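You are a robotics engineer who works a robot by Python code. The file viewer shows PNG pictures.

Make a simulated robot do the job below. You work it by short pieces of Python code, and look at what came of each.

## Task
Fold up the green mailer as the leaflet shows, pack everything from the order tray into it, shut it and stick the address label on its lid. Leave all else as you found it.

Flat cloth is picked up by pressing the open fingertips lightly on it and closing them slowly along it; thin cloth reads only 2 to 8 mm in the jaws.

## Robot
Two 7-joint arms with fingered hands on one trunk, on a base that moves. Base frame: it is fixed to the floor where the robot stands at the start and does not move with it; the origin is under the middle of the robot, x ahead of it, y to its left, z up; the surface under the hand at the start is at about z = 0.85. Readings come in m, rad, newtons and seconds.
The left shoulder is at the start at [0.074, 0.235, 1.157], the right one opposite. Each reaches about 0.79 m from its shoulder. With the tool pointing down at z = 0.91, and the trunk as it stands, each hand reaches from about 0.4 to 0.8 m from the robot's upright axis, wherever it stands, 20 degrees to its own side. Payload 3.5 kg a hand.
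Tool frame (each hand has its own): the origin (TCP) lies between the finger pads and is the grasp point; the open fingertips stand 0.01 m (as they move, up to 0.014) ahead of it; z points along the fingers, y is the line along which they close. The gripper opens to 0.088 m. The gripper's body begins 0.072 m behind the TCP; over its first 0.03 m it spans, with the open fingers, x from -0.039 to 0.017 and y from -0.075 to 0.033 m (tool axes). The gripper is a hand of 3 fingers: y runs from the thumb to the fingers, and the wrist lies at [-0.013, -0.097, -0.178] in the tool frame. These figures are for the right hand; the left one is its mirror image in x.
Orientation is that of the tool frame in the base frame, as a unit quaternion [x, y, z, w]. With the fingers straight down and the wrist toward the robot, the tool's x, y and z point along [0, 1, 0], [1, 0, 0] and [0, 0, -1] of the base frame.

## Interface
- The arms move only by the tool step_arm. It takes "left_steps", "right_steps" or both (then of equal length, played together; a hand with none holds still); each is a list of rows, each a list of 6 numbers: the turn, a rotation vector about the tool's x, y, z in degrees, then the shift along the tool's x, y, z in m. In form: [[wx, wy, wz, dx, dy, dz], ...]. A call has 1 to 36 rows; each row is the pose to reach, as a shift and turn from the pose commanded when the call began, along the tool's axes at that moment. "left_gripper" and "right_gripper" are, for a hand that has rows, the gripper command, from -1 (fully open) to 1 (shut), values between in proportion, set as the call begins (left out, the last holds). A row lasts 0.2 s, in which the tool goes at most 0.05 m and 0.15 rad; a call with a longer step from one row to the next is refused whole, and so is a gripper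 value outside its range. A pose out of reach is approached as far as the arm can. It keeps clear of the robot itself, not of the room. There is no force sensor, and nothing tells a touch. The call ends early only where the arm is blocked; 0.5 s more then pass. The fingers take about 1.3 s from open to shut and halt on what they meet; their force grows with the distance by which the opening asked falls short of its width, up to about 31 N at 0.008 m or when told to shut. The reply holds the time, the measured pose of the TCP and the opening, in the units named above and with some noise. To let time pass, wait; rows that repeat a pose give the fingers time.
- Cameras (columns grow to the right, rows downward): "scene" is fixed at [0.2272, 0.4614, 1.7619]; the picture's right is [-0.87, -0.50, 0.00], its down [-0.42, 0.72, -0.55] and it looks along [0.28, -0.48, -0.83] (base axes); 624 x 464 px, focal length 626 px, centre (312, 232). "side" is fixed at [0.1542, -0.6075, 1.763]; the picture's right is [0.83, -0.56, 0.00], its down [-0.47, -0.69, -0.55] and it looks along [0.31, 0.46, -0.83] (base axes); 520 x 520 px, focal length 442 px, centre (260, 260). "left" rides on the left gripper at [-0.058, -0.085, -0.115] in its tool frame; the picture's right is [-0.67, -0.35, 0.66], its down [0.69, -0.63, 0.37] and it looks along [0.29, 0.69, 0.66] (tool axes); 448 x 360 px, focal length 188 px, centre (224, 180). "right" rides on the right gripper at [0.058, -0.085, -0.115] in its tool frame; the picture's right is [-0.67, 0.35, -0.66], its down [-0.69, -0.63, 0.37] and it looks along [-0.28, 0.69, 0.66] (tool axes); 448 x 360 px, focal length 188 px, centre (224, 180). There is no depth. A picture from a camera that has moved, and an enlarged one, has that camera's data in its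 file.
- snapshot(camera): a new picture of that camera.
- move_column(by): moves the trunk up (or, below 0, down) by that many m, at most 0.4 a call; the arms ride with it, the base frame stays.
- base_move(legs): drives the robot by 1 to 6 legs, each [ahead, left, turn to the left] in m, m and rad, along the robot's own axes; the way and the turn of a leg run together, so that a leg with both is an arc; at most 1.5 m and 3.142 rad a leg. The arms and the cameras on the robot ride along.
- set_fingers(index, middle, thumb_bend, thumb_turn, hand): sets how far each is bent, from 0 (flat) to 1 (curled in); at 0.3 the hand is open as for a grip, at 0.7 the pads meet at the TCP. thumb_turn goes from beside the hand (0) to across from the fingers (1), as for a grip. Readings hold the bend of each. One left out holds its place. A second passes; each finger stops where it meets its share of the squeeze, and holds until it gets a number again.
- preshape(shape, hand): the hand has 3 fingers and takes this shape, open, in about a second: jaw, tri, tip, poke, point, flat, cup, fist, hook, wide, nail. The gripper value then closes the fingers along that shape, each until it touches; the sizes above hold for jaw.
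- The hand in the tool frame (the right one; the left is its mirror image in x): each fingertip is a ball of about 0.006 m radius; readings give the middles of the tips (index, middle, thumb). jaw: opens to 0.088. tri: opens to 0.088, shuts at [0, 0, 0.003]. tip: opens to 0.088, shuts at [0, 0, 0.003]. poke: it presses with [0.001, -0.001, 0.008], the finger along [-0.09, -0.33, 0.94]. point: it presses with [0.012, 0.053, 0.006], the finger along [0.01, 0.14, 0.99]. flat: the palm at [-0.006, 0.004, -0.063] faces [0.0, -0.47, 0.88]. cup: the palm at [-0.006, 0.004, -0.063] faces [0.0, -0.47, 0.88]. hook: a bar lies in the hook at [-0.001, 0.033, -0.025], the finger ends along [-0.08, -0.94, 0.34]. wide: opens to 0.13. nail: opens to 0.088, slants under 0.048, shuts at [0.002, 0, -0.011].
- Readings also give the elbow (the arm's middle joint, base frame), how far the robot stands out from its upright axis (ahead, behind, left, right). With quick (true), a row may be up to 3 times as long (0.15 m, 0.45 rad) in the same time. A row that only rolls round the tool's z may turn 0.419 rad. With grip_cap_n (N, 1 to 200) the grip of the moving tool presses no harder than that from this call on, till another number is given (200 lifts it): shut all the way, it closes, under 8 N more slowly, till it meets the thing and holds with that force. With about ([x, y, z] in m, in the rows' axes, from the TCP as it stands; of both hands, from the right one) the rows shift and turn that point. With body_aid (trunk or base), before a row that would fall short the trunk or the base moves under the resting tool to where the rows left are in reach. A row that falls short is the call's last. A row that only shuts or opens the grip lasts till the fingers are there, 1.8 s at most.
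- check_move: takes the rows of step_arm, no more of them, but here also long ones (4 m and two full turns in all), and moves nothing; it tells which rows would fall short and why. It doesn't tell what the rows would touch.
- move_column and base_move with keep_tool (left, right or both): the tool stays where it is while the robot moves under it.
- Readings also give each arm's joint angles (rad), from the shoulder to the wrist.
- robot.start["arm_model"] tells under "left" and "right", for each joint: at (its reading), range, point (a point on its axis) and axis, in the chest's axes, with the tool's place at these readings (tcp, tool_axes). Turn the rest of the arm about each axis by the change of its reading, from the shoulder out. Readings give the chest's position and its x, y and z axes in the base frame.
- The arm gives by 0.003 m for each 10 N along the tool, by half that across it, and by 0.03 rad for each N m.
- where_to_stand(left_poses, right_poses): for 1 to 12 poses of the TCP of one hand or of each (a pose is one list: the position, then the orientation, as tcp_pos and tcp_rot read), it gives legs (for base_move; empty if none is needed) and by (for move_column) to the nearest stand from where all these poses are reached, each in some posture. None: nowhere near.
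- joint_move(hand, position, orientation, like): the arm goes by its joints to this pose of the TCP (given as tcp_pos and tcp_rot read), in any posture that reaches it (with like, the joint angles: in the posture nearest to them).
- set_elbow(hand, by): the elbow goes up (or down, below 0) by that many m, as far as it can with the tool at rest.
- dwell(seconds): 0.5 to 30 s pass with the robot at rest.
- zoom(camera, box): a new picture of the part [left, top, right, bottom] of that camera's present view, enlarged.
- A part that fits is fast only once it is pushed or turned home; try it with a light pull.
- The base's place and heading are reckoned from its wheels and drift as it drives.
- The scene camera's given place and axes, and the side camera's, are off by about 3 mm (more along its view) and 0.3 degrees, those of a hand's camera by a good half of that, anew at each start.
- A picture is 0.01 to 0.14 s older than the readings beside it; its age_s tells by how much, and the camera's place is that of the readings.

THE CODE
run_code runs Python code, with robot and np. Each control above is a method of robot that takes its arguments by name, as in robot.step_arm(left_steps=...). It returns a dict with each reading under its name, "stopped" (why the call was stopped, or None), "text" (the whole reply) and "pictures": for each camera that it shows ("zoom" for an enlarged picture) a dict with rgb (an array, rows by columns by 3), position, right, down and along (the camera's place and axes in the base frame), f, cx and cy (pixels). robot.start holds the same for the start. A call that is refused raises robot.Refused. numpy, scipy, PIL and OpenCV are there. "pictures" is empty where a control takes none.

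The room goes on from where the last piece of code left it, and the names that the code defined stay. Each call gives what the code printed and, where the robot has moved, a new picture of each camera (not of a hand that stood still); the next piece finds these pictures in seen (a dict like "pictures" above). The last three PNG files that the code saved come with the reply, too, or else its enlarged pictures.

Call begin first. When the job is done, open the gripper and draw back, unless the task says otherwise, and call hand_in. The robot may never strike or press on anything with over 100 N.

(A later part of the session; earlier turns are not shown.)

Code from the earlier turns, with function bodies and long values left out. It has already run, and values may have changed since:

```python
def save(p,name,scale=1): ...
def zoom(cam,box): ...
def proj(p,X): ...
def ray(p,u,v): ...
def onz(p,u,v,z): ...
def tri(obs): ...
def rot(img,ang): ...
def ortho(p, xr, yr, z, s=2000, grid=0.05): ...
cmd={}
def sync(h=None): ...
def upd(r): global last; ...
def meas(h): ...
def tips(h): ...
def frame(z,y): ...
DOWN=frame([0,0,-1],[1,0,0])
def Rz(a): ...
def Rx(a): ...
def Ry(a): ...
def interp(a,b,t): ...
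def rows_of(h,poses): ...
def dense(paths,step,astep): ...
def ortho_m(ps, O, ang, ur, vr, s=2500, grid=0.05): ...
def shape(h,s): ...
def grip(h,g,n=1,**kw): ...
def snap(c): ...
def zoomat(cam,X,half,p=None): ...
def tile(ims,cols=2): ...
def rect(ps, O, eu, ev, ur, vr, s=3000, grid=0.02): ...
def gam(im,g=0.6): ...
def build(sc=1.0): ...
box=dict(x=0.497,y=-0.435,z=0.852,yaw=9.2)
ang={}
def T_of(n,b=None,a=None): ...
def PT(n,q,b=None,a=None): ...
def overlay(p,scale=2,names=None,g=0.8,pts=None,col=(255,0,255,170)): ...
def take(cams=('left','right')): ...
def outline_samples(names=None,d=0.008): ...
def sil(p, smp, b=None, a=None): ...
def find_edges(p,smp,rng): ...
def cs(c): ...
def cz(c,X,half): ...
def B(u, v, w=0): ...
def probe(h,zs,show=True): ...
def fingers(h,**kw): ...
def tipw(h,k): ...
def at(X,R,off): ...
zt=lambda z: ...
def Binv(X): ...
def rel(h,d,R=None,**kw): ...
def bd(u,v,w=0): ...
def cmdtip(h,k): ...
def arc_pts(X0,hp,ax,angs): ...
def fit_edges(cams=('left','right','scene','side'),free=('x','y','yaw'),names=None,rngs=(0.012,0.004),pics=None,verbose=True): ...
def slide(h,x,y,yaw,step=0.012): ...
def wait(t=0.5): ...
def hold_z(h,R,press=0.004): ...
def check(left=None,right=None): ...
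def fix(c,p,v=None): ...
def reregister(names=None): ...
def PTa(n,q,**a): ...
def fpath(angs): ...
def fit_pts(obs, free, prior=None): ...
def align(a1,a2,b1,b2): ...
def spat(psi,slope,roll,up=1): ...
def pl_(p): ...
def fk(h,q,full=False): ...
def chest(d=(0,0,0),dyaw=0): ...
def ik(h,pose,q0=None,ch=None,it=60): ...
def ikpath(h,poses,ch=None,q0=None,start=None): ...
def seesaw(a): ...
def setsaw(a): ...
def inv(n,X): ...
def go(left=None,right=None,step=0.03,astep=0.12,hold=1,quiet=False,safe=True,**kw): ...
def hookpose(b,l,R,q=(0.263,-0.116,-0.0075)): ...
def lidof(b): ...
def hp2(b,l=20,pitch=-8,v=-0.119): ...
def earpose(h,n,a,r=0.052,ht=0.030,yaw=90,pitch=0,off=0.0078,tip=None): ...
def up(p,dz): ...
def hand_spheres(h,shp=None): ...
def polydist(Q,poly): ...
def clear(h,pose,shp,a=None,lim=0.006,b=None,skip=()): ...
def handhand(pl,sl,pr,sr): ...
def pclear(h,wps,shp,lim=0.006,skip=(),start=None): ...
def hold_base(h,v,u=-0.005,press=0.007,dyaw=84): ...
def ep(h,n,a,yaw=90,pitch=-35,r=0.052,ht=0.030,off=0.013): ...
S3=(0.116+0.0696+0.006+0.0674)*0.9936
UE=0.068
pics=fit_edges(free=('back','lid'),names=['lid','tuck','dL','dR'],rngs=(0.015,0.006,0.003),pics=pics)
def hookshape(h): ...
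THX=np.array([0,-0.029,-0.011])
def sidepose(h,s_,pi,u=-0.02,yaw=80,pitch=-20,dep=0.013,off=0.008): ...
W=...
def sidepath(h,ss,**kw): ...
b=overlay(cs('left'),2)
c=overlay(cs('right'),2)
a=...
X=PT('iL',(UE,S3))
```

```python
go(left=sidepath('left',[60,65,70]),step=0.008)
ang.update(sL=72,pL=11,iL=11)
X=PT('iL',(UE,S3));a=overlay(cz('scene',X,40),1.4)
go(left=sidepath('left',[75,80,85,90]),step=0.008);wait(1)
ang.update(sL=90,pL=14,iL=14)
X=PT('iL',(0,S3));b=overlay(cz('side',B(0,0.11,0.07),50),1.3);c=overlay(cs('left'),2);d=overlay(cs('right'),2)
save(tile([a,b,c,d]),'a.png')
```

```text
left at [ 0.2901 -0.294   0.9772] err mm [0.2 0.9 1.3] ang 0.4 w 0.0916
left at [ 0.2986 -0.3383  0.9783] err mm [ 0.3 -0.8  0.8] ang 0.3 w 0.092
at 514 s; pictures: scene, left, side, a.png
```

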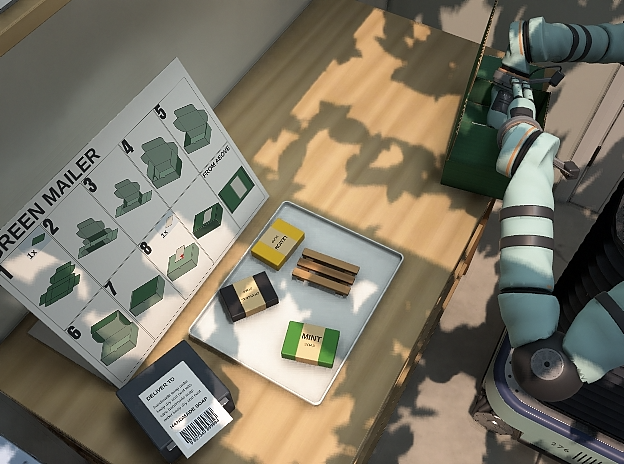

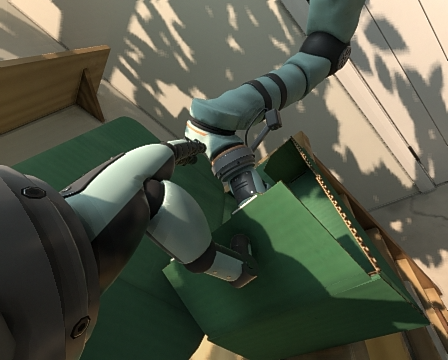

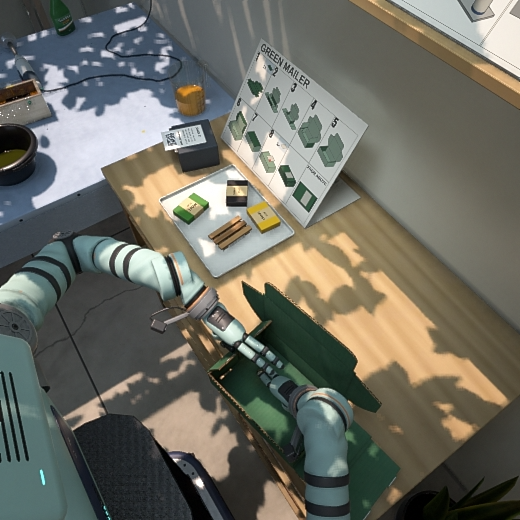

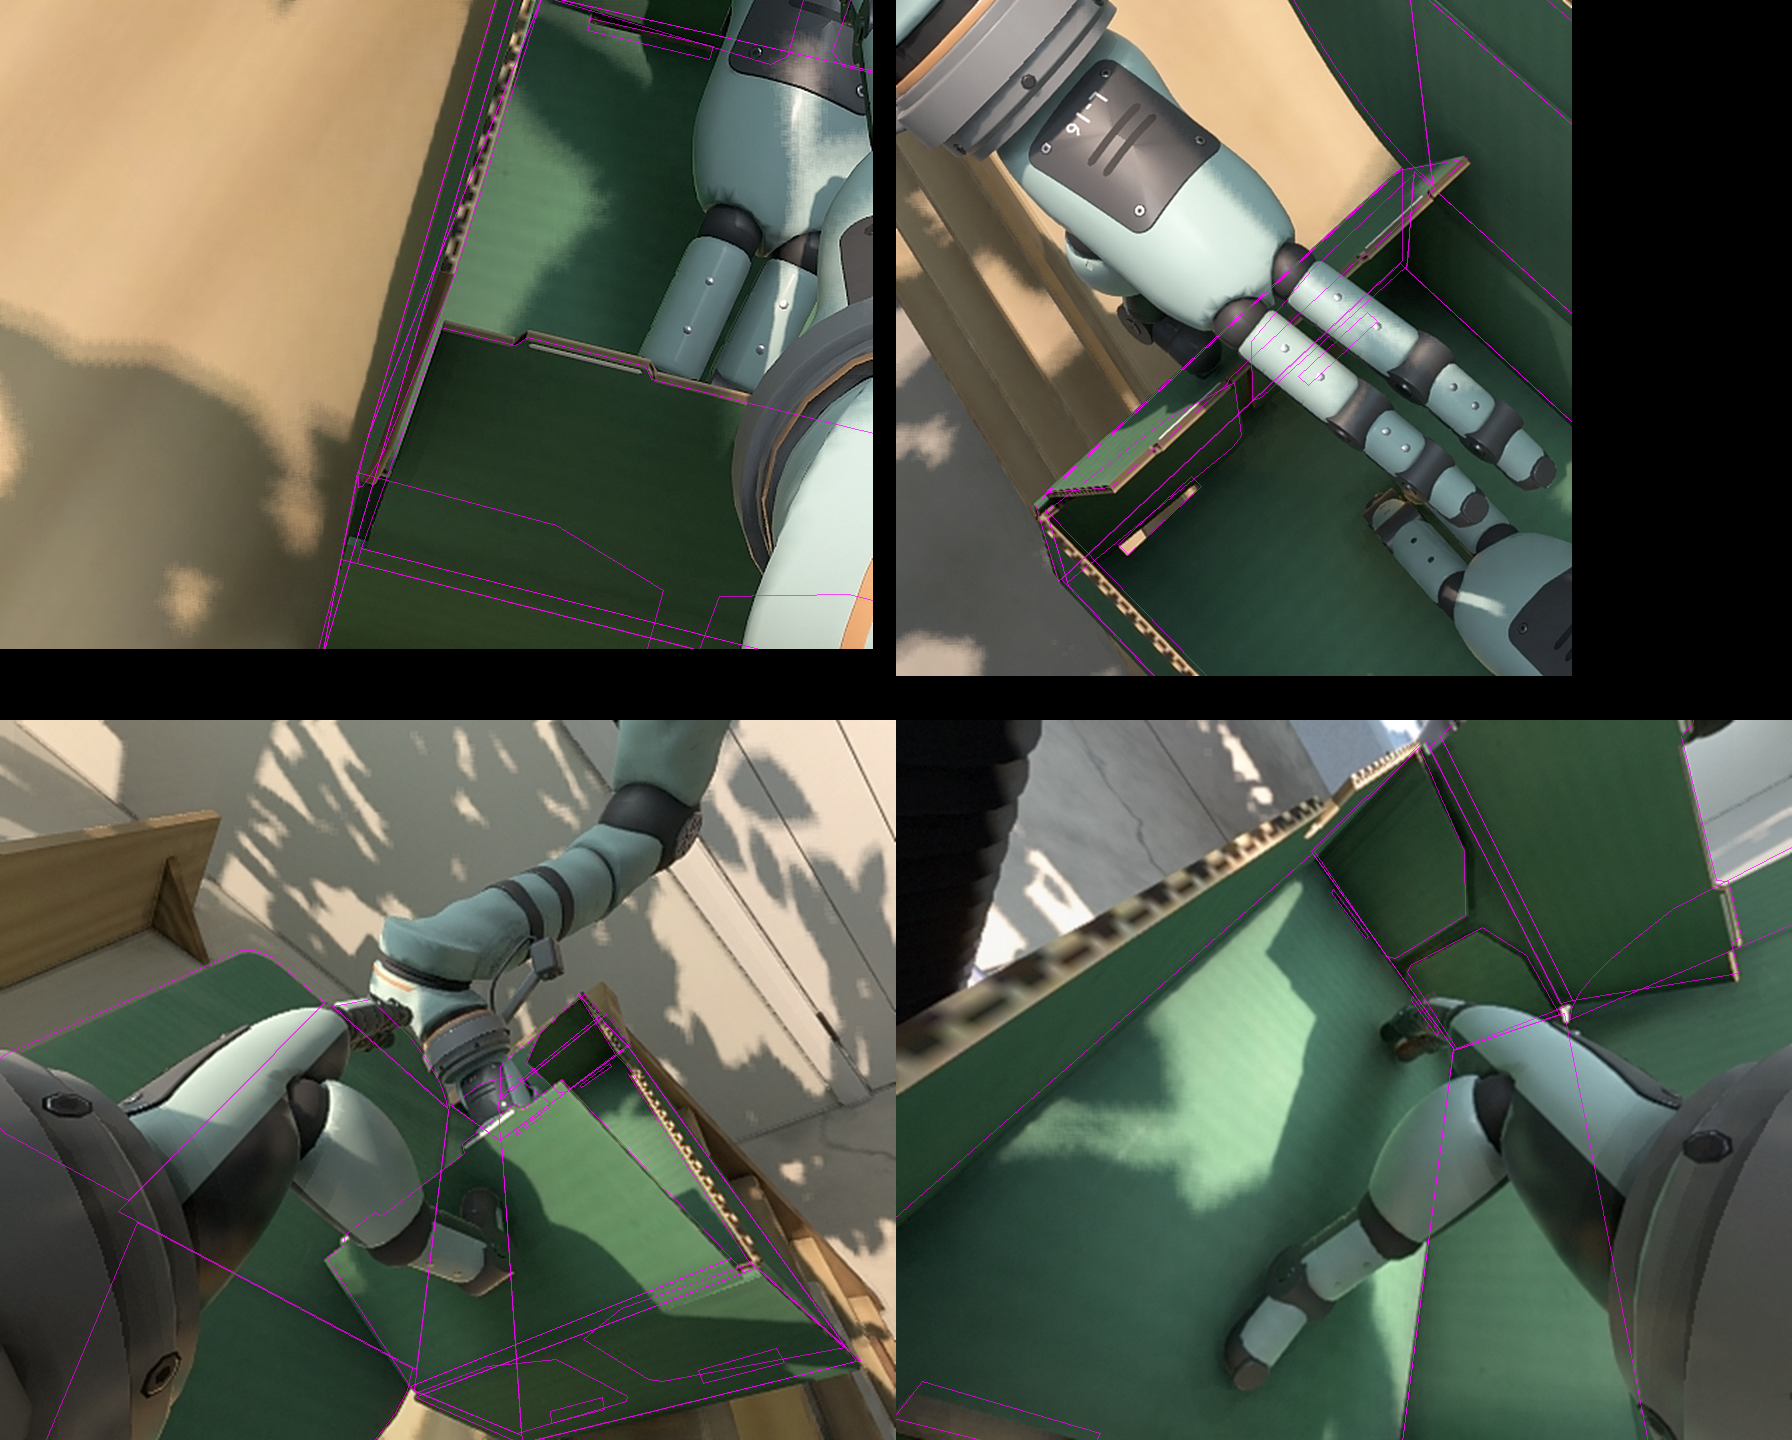

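```python
go(left=[sidepose('left',90-30*t,14-11*t,pitch=-25,dep=0.016) for t in np.linspace(0,1,6)]+[sidepose('left',52,2,pitch=-25,dep=0.016)],step=0.012)
ang.update(sL=60,pL=2,iL=2)
a=overlay(cs('left'),2);b=overlay(cs('right'),2)
go(left=[(cmd['left'][0]+[-0.01,0.0,0.05],None),(cmd['left'][0]+[-0.06,0.02,0.06],Rz(30)*cmd['left'][1])])
go(right=up(cmd['right'],0.02),step=0.008,quiet=True)
go(right=[up(cmd['right'],0.08),([0.30,-0.56,1.0],Rz(40)*DOWN)])
shape('left','jaw');grip('left',1)
pics=fit_edges(free=('x','y','yaw'),names=['sR','iR','lid','tuck'],rngs=(0.008,0.003))
save(tile([a,b,overlay(pics[0],2),overlay(pics[1],2)]),'a.png')
```

```text
left at [ 0.2784 -0.2392  0.9514] err mm [-0.7  0.7  0.5] ang 0.4 w 0.0912
Traceback (most recent call last):
  File "code74", line 5, in <module>
    go(left=[(cmd['left'][0]+[-0.01,0.0,0.05],None),(cmd['left'][0]+[-0.06,0.02,0.06],Rz(30)*cmd['left'][1])])
    ~~^^^^^^^^^^^^^^^^^^^^^^^^^^^^^^^^^^^^^^^^^^^^^^^^^^^^^^^^^^^^^^^^^^^^^^^^^^^^^^^^^^^^^^^^^^^^^^^^^^^^^^^^
  File "code46", line 11, in go
    if 'every row is in reach' not in t or 'fall short' in t: raise RuntimeError('not moved; of %d rows: '%len(idx)+t.split('fingertips at')[0])
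                                                              ^^^^^^^^^^^^^^^^^^^^^^^^^^^^^^^^^^^^^^^^^^^^^^^^^^^^^^^^^^^^^^^^^^^^^^^^^^^^^^^^^^
RuntimeError: not moved; of 8 rows: left hand would fall short: row 5, 6, 7, 8 (row 5: joint 4 at its end (1 is at the shoulder); short by 0.014 m and 0.122 rad; the last pose is in reach with the trunk moved by 0.1 m; with body_aid the robot looks for a place from which the rows are in reach)
left
at 517 s; pictures: scene, left, side
```

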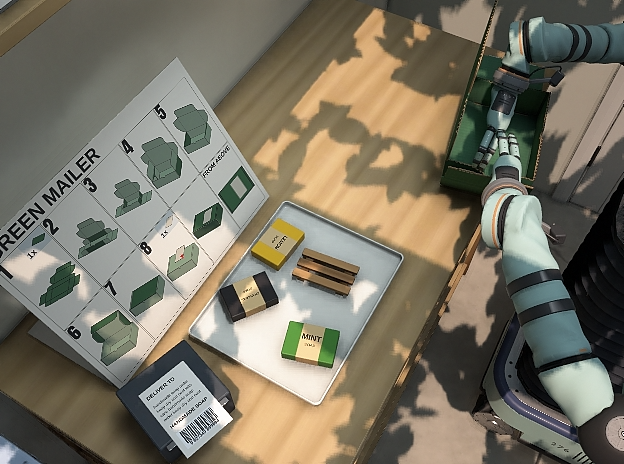

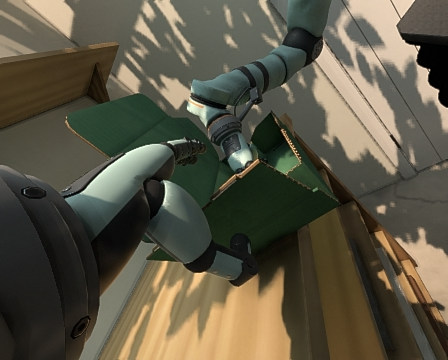

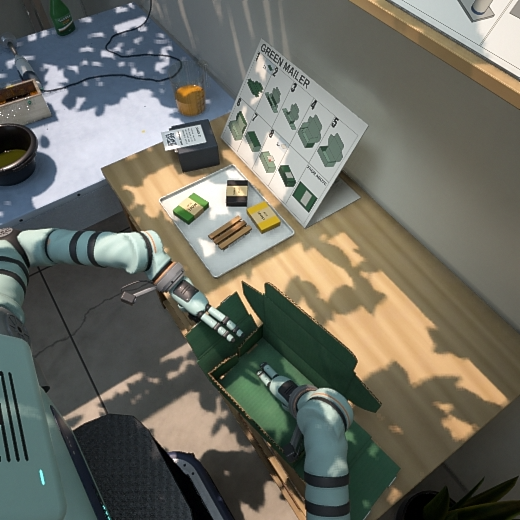

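```python
go(left=[(cmd['left'][0]+[0,0.01,0.06],None),(cmd['left'][0]+[0.0,0.06,0.07],None)])
go(right=up(cmd['right'],0.02),step=0.008,quiet=True)
go(right=[up(cmd['right'],0.08),([0.31,-0.58,1.0],Rz(40)*DOWN)])
shape('left','jaw');grip('left',1);wait(0.5)
pics=fit_edges(free=('x','y','yaw'),names=['sR','iR','lid','tuck'],rngs=(0.008,0.003))
Rl=Rz(-15)*Ry(-15)*DOWN
X=B(0.055,0.075,0.02)
W=[(X+[-0.03,0,0.16],Rl),(X+[-0.02,0,0.0],Rl),(X,Rl)]
pclear('left',W,0.0);print(check(left=W+[(X+[0.08,0,0],Rl)]))
save(tile([a,b,overlay(pics[0],2),overlay(pics[1],2)]),'a.png')
```

```text
left at [ 0.2799 -0.1794  1.0219] err mm [0.8 0.5 1. ] ang 0.4 w 0.0912
right at [ 0.3095 -0.5816  1.0015] err mm [-0.5 -1.6  1.5] ang 0.1 w 0.1297
left jaw [0.3, 0.29, 0.33, 1.0] [[-0.005, 0.0496, 0.0014], [0.0088, 0.0526, 0.0024], [0.0003, -0.0488, 0.002]] 0.0816
left grip 1 [0.73, 0.72, 0.75, 1.0] [[-0.0048, -0.0049, 0.0014], [0.0104, 0.0022, 0.0015], [0.0019, 0.0035, -0.0015]] 0.0
{'x': 0.3257, 'y': -0.4004, 'z': 0.8515, 'yaw': 11.1211, 'pitch': 0.0} {'front': 90, 'back': 87.4, 'lid': 7.0, 'feR': 91, 'beR': 98, 'feL': 94, 'beL': 90, 'sL': 60, 'pL': 2, 'iL': 2} med 0.65 [5, 5, 14, 28]
left near:
  wp1 t=1.00 thenar-feL:4 thenar-beL:5 flange-iL:4 wrist-iL:-8
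  wp2 t=0.12 thenar-feL:6 thenar-beL:5 flange-iL:4 wrist-iL:-8
  wp2 t=0.25 thenar-beL:5 flange-iL:4 wrist-iL:-9
  wp2 t=0.38 middle-back:5 thenar-beL:5 flange-iL:5 wrist-iL:-9
  wp2 t=0.50 middle-back:3 thenar-beL:6 flange-iL:5 wrist-iL:-9
  wp2 t=0.62 middle-back:0 palm-lid:5 middle-lid:4 thenar-beL:6 flange-iL:6 wrist-iL:-9
  wp2 t=0.75 middle-back:-2 palm-lid:2 middle-lid:2 wrist-iL:-9
  wp2 t=0.88 middle-back:-5 palm-lid:-0 middle-lid:-1 wrist-iL:-8
  wp2 t=1.00 middle-back:-7 middletip-back:5 palm-lid:-2 middle-lid:-3 wrist-iL:-8
every row is in reach
at 528 s; pictures: scene, right, left, side, a.png
```

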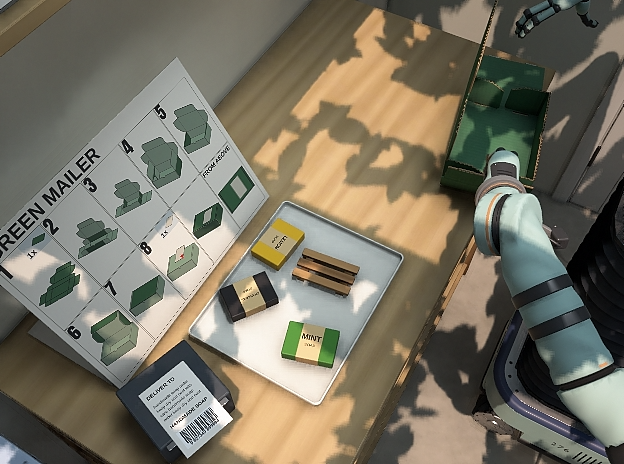

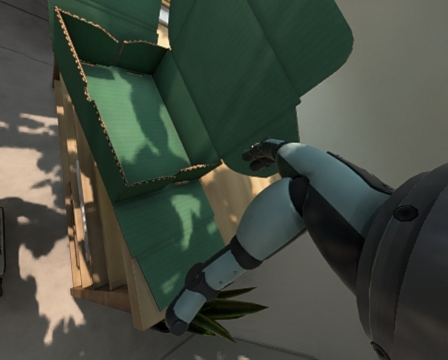

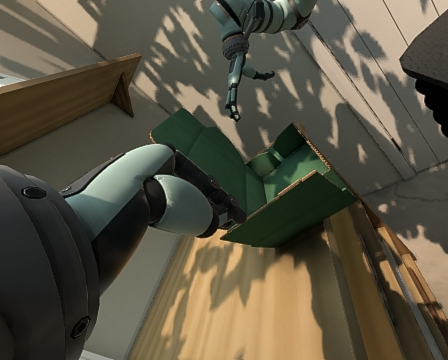

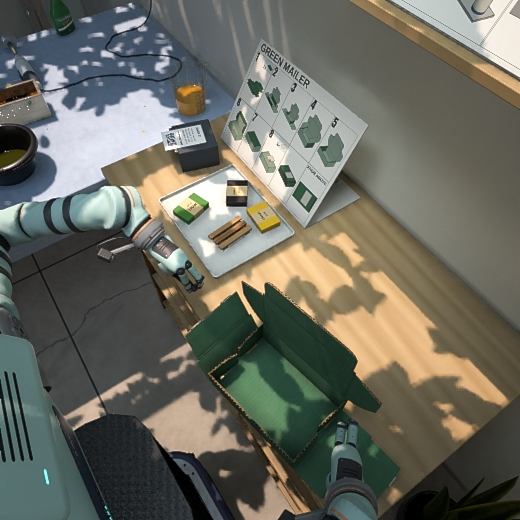

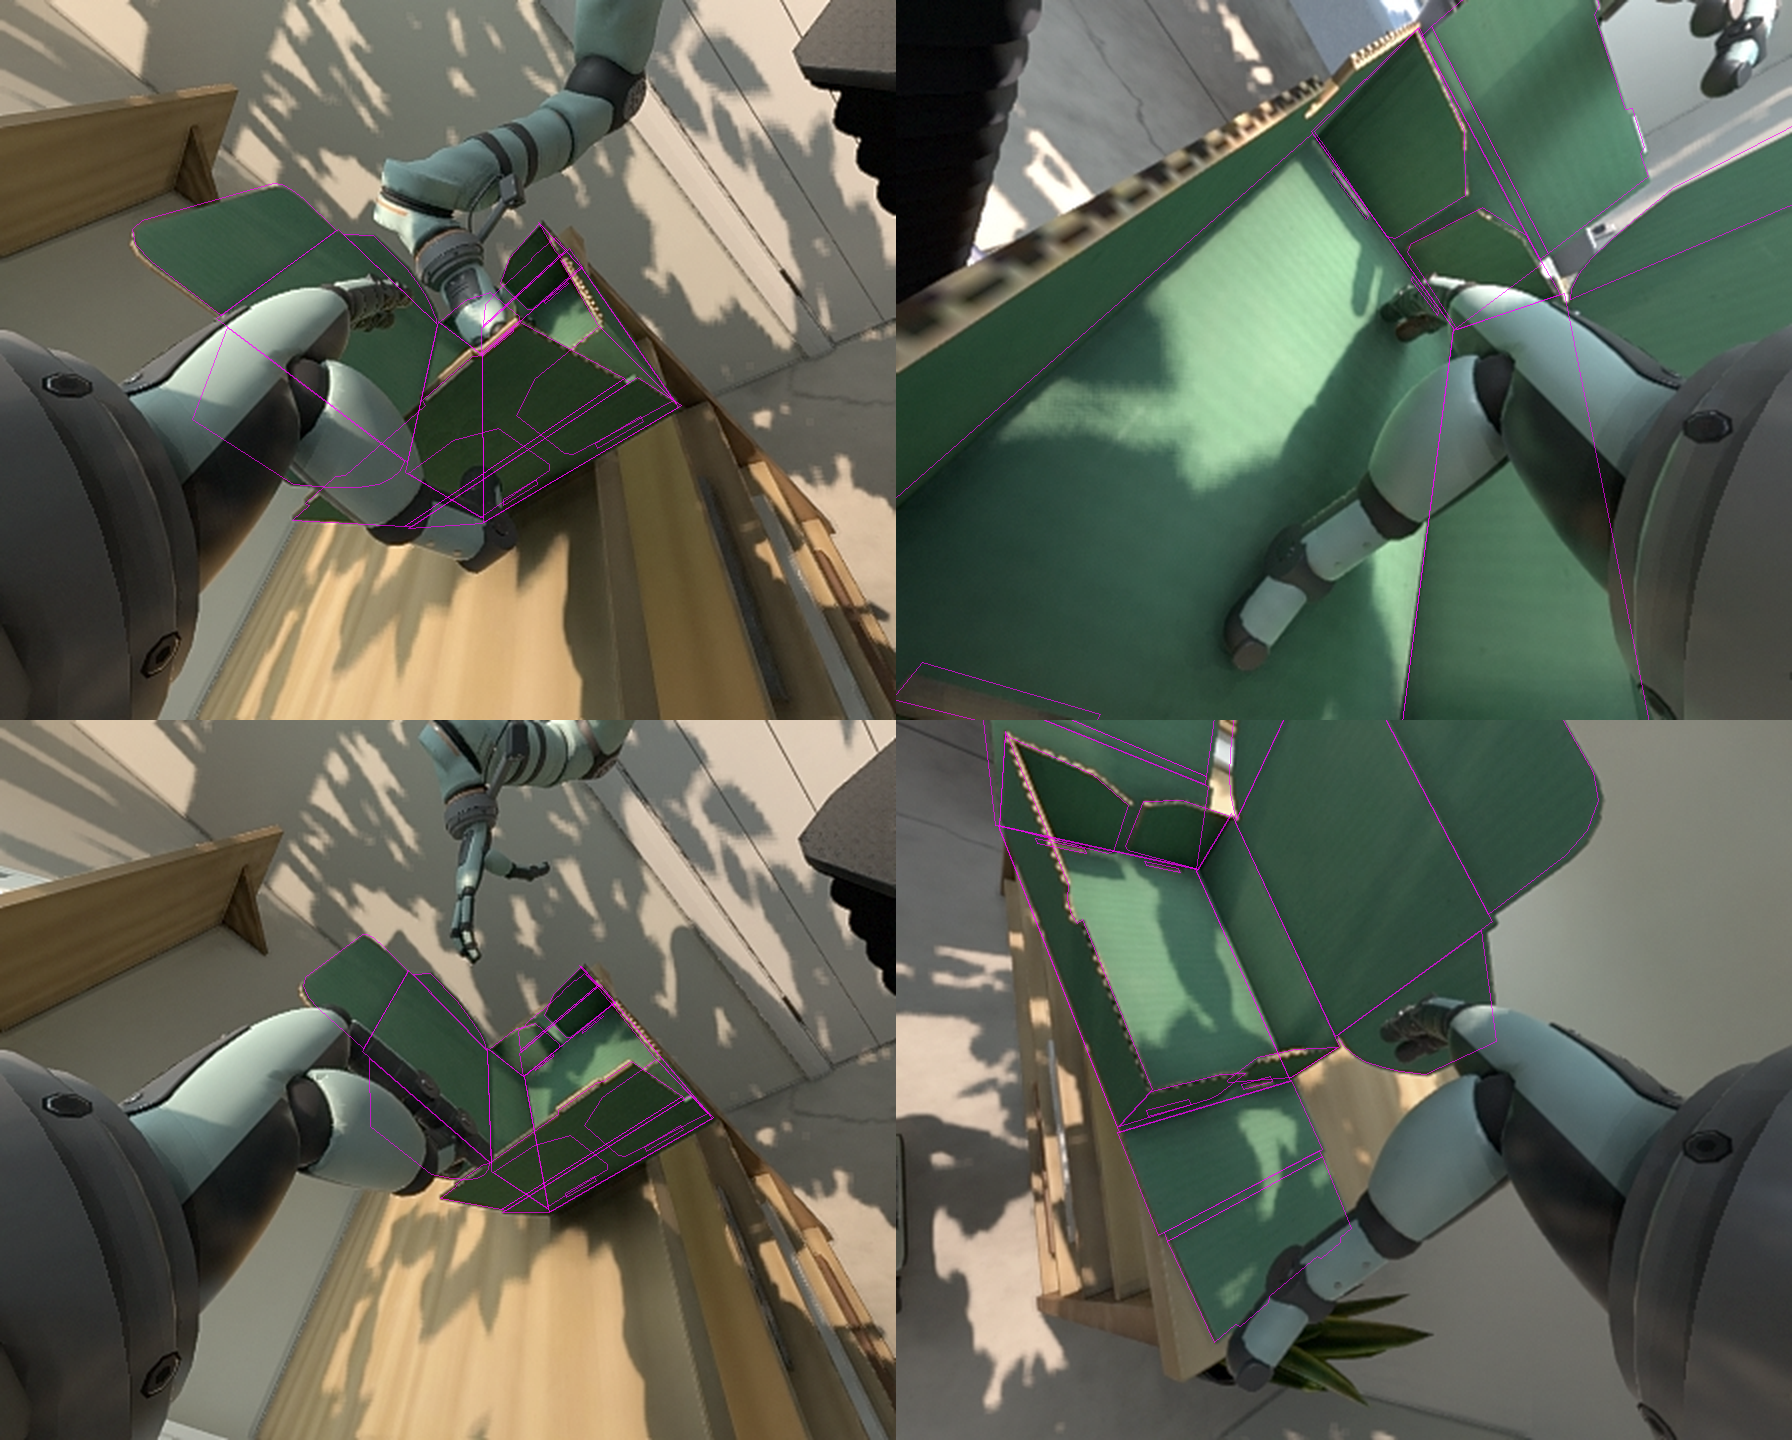

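```python
grip('left',0.0,3)
Rl=Rz(box['yaw']-90)*Ry(12)*DOWN
X=PT('iL',[0,S3-0.018,0])
W=[(X+Rl.apply([0,0,-0.06]),Rl),(X,Rl)]
pclear('left',W,0.043,lim=0.003)
go(left=W,step=0.015)
grip('left',1,grip_cap_n=12)
c=B(0,-0.08);L0=cmd['left'];b0=dict(box)
go(left=[(c+Rz(-a).apply(L0[0]-c),Rz(-a)*L0[1]) for a in np.linspace(0,15,6)],step=0.01,astep=0.04)
n=c+Rz(-15).apply(B(0,0)-c);box.update(x=n[0],y=n[1],yaw=box['yaw']-15)
grip('left',0.0,grip_cap_n=200)
go(left=(cmd['left'][0]+cmd['left'][1].apply([0,0,-0.06]),None),step=0.015)
pics=fit_edges(free=('x','y','yaw'),names=['sR','iR','lid','tuck','sL'],rngs=(0.02,0.008,0.003))
save(tile([overlay(pics[0],2),overlay(pics[1],2)]),'a.png')
```

```text
left grip 0.0 [0.5, 0.5, 0.51, 1.0] [[-0.0044, 0.0278, 0.0035], [0.0088, 0.0275, 0.0042], [0.0004, -0.0279, 0.0025]] 0.0426
left path clear
left at [ 0.2931 -0.2291  0.9594] err mm [ 0.9  0.5 -1.3] ang 0.4 w 0.0426
left grip 1 [0.68, 0.71, 0.64, 1.0] [[-0.0046, 0.0036, 0.0034], [0.0089, 0.0047, 0.0014], [-0.0005, -0.0115, 0.0024]] 0.0037
left at [ 0.3571 -0.226   0.9614] err mm [-1.3 -0.6  0.7] ang 0.4 w 0.0027
left grip 0.0 [0.5, 0.51, 0.5, 1.0] [[-0.0052, 0.0284, 0.0026], [0.0091, 0.0273, 0.0028], [0.0006, -0.0293, 0.0023]] 0.0442
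left at [ 0.3572 -0.239   1.0196] err mm [-0.3 -1.2  0.2] ang 0.2 w 0.044
{'x': 0.343, 'y': -0.3908, 'z': 0.8515, 'yaw': -6.0519, 'pitch': 0.0} {'front': 90, 'back': 87.4, 'lid': 7.0, 'feR': 91, 'beR': 98, 'feL': 94, 'beL': 90, 'sL': 60, 'pL': 2, 'iL': 2} med 0.72 [12, 11, 13, 30]
at 540 s; pictures: scene, left, side, a.png
```

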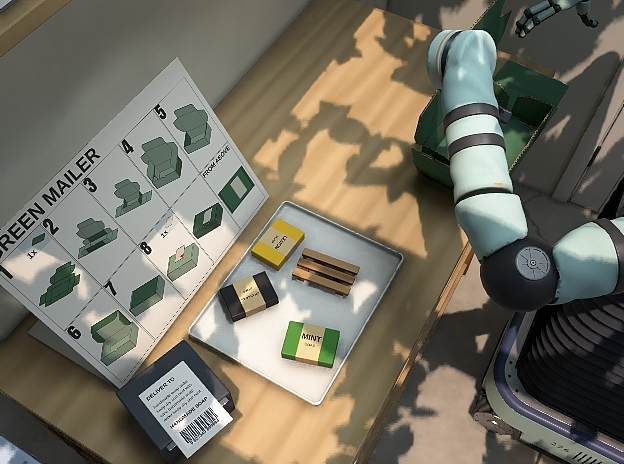

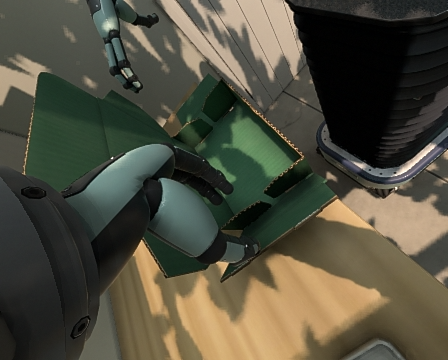

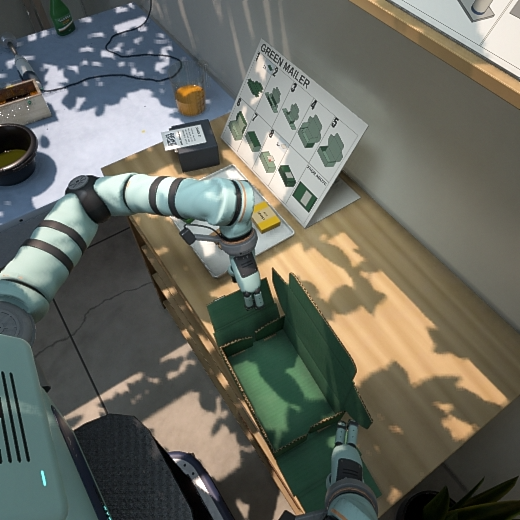

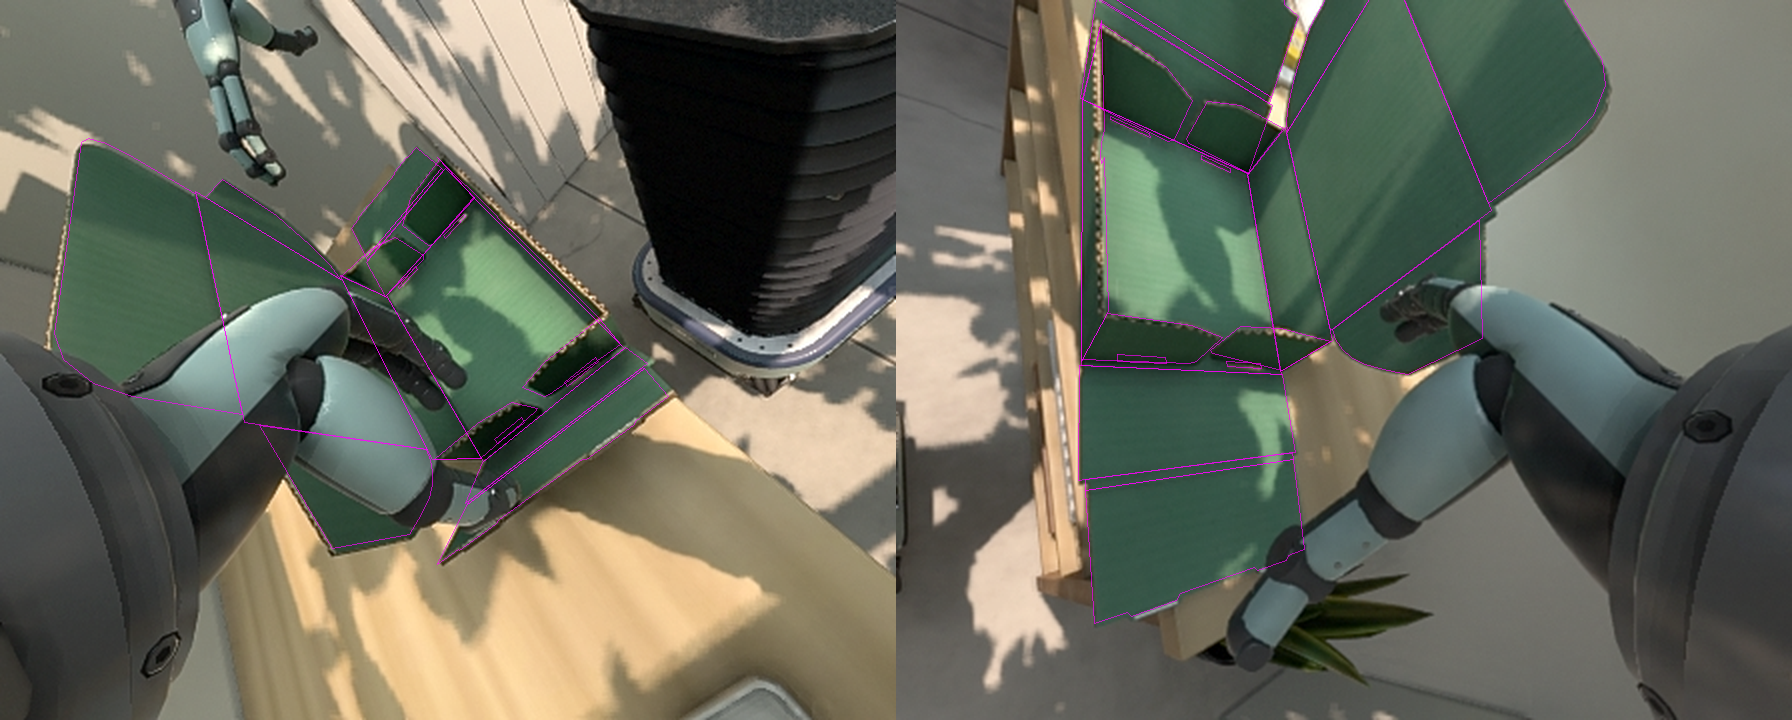

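```python
go(right=([0.27,-0.62,0.97],Rz(65)*Ry(-15)*DOWN))
hookshape('right')
R=Rz(box['yaw'])*Ry(-6)*Rz(-84)*DOWN
W=[(B(-0.02,0.10,0.18),R),(B(0.0,0.015,0.16),R),(B(0.008,0.015,0.025),R)]
shape('left','wide')
if pclear('left',W,'wide',lim=0.003):
    go(left=W);wait(0.3);go(left=([*B(0.008,0.015)[:2],hold_z('left',R,0.007)],R),step=0.008)
for s_ in (0,30,60,90):
    pi=min(0.45*s_,14);p=sidepose('right',s_,pi,u=-0.048,pitch=np.interp(s_,[0,80],[-20,-25]))
    print(s_,clear('right',p,'nailx',dict(sR=s_,pR=pi,iR=pi)),handhand(cmd['left'],'wide',p,'nailx'))
W=[up(sidepose('right',0,0,u=-0.05,dep=-0.018),0.07),sidepose('right',0,0,u=-0.05,dep=-0.018,off=0.012),sidepose('right',0,0,u=-0.05,dep=0.008,off=0.010)]
pclear('right',W,'nailx',lim=0.003);print(check(right=W+[sidepose('right',90,14,u=-0.048)]))
```

```text
right at [ 0.2682 -0.6214  0.9729] err mm [-1.8 -1.4  2.9] ang 0.3 w 0.1297
right nail [0.31, 0.9, 0.35, 0.97] [[-0.0003, 0.0496, 0.0014], [-0.0061, -0.0016, -0.0358], [0.0019, -0.0509, 0.0008]] 0.0761
right grip 0.0 [0.58, 0.93, 0.38, 1.0] [[0.0007, 0.0271, -0.0111], [-0.0074, -0.0031, -0.0398], [0.0, -0.0291, -0.0114]] 0.0438
right [0.26, 0.63, 0.38, 1.0] [[0.0079, 0.058, -0.0088], [-0.0093, 0.0219, -0.0081], [0.0, -0.0291, -0.0114]]
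[[0.0091, 0.0778, -0.0155], [-0.0094, 0.074, -0.0056], [0.0, -0.0291, -0.0114]]
left wide [0.14, 0.17, 0.0, 1.0] [[-0.0051, 0.0693, -0.0121], [0.0094, 0.0684, -0.0098], [0.0014, -0.0704, -0.0107]] 0.128
left path clear
left at [ 0.3529 -0.3754  0.8752] err mm [ 0.4  1.3 -1.3] ang 0.2 w 0.1295
Traceback (most recent call last):
  File "code77", line 8, in <module>
    go(left=W);wait(0.3);go(left=([*B(0.008,0.015)[:2],hold_z('left',R,0.007)],R),step=0.008)
               ~~~~^^^^^
  File "code26", line 2, in wait
    def wait(t=0.5): upd(robot.dwell(seconds=t))
                         ~~~~~~~~~~~^^^^^^^^^^^
Refused: 0.3 is not a number from 0.5 to 30
at 552 s; pictures: scene, right, left, side
```

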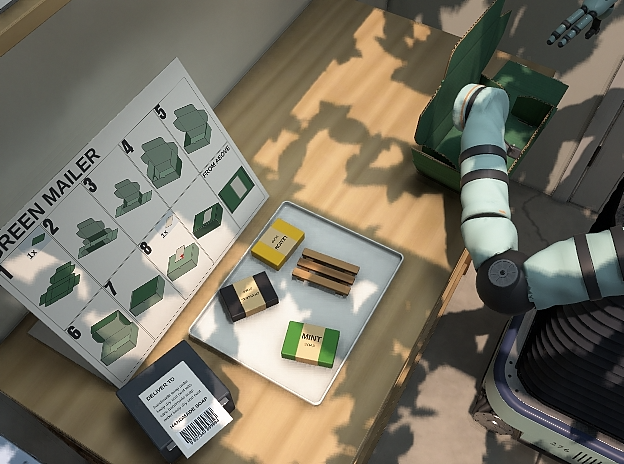

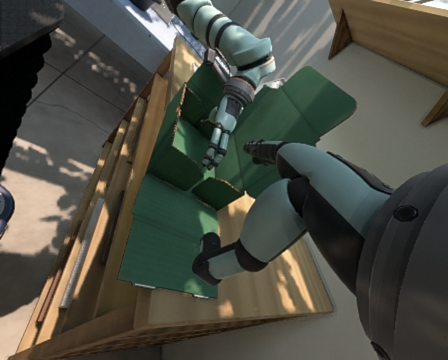

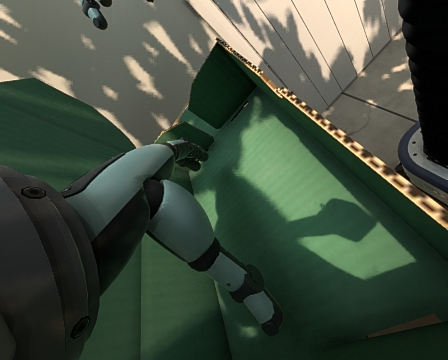

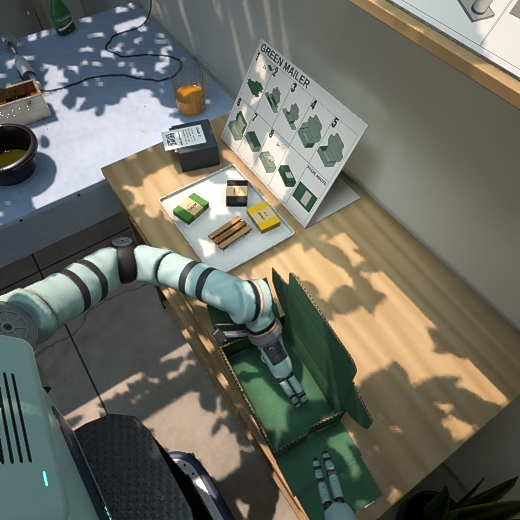

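```python
go(left=([*B(0.008,0.015)[:2],hold_z('left',R,0.007)],R),step=0.008)
pics=fit_edges(free=('x','y','yaw'),names=['sR','iR','sL'],rngs=(0.006,0.003))
pics=fit_edges(free=('back','lid'),names=['lid','tuck','dL','dR'],rngs=(0.01,0.003),pics=pics)
for s_ in (0,30,60,90):
    pi=min(0.45*s_,14);p=sidepose('right',s_,pi,u=-0.048,pitch=np.interp(s_,[0,80],[-20,-25]))
    print(s_,clear('right',p,'nailx',dict(sR=s_,pR=pi,iR=pi)),handhand(cmd['left'],'wide',p,'nailx'))
W=[up(sidepose('right',0,0,u=-0.05,dep=-0.018),0.07),sidepose('right',0,0,u=-0.05,dep=-0.018,off=0.012),sidepose('right',0,0,u=-0.05,dep=0.008,off=0.010)]
pclear('right',W,'nailx',lim=0.003);print(check(right=W+[sidepose('right',90,14,u=-0.048)]))
print(inv('dR',PTa('iR',(UE,-S3),sR=65,pR=14,iR=14)))
save(tile([overlay(pics[1],2),overlay(cz('side',PT('dR',(0.22,-0.164)),45),1.4)]),'a.png')
```

```text
left at [ 0.3519 -0.3771  0.8455] err mm [-0.6 -0.4  5. ] ang 0.3 w 0.13
{'x': 0.3453, 'y': -0.4017, 'z': 0.8515, 'yaw': -5.3218, 'pitch': 0.0} {'front': 90, 'back': 87.4, 'lid': 7.0, 'feR': 91, 'beR': 98, 'feL': 94, 'beL': 90, 'sL': 60, 'pL': 2, 'iL': 2} med 0.56 [10, 16, 4]
{'x': 0.3453, 'y': -0.4017, 'z': 0.8515, 'yaw': -5.3218, 'pitch': 0.0} {'front': 90, 'back': 92.8, 'lid': 0.2, 'feR': 91, 'beR': 98, 'feL': 94, 'beL': 90, 'sL': 60, 'pL': 2, 'iL': 2} med 0.61 [36, 43]
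0 thumb-iR:-2 thumbtip-iR:0 indextip/middletip 92 mm
30 thumbtip-iR:0 middle/middletip 111 mm
60 thumbtip-iR:0 palm/middletip 108 mm
90 thumbtip-iR:0 flange/middletip 54 mm
right near:
  wp2 t=0.62 thumbtip-iR:3
  wp2 t=0.75 thumbtip-iR:3
  wp2 t=0.88 thumb-iR:3 thumbtip-iR:2
  wp2 t=1.00 thumb-iR:0 thumbtip-iR:2
every row is in reach
[ 0.2093 -0.1421 -0.001 ]
at 553 s; pictures: scene, left, side, a.png
```

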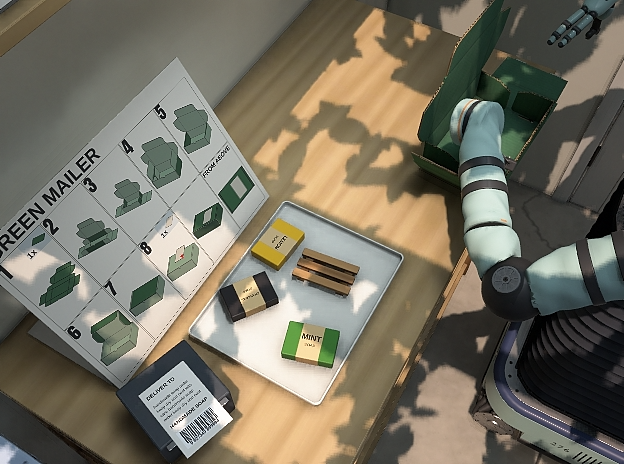

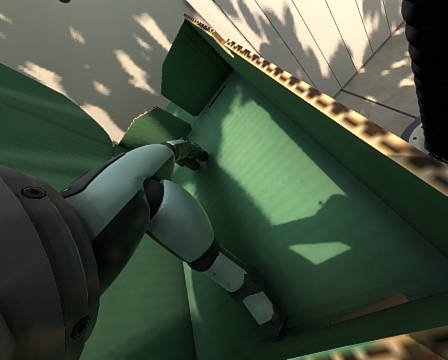

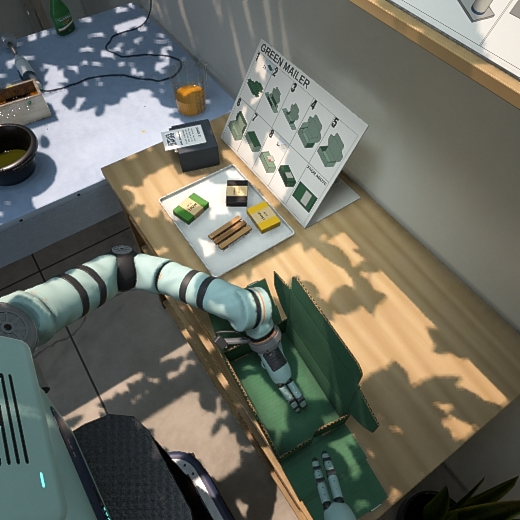

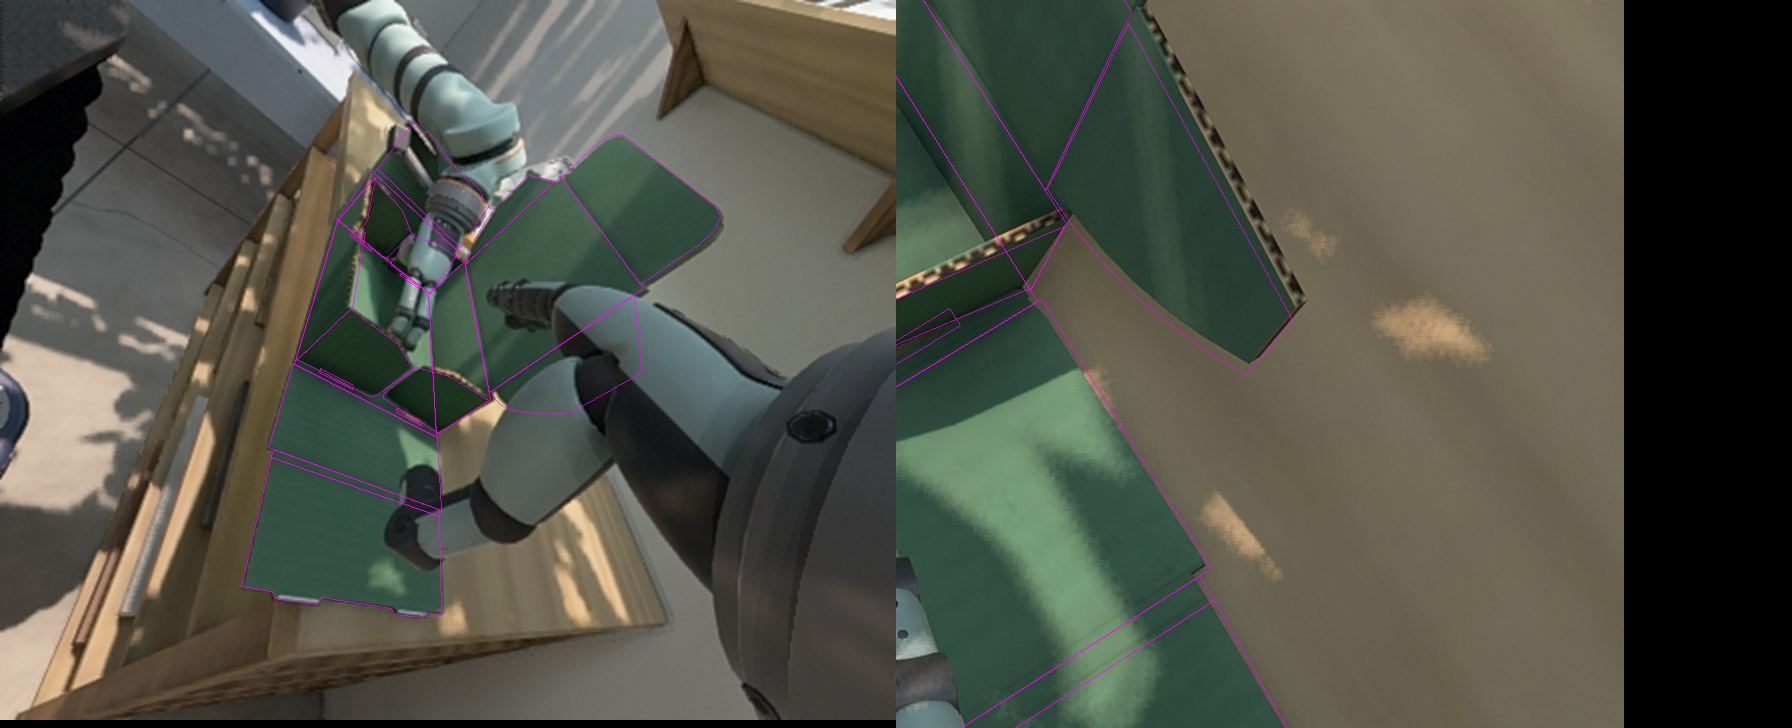

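```python
ang.update(back=89.5,lid=3.5)
go(right=W[:2],step=0.02);go(right=W[2],step=0.008)
a=overlay(cs('right'),2)
go(right=sidepath('right',range(0,56,5),u=-0.048),step=0.012)
ang.update(sR=57,pR=12,iR=12)
X=PT('iR',(UE,-S3))
save(tile([a,overlay(cs('right'),2),overlay(cz('scene',X,30),1.4),overlay(cz('side',X,30),1.3)]),'a.png')
```

```text
right at [ 0.2781 -0.6413  0.8381] err mm [-0.1 -0.  -1. ] ang 0.1 w 0.0908
right at [ 0.2797 -0.6158  0.8409] err mm [-0.9 -0.4 -0.2] ang 0.1 w 0.0908
right at [ 0.2894 -0.5393  0.9655] err mm [-0.4 -1.5  0.7] ang 0.2 w 0.0914
at 562 s; pictures: scene, right, side, a.png
```

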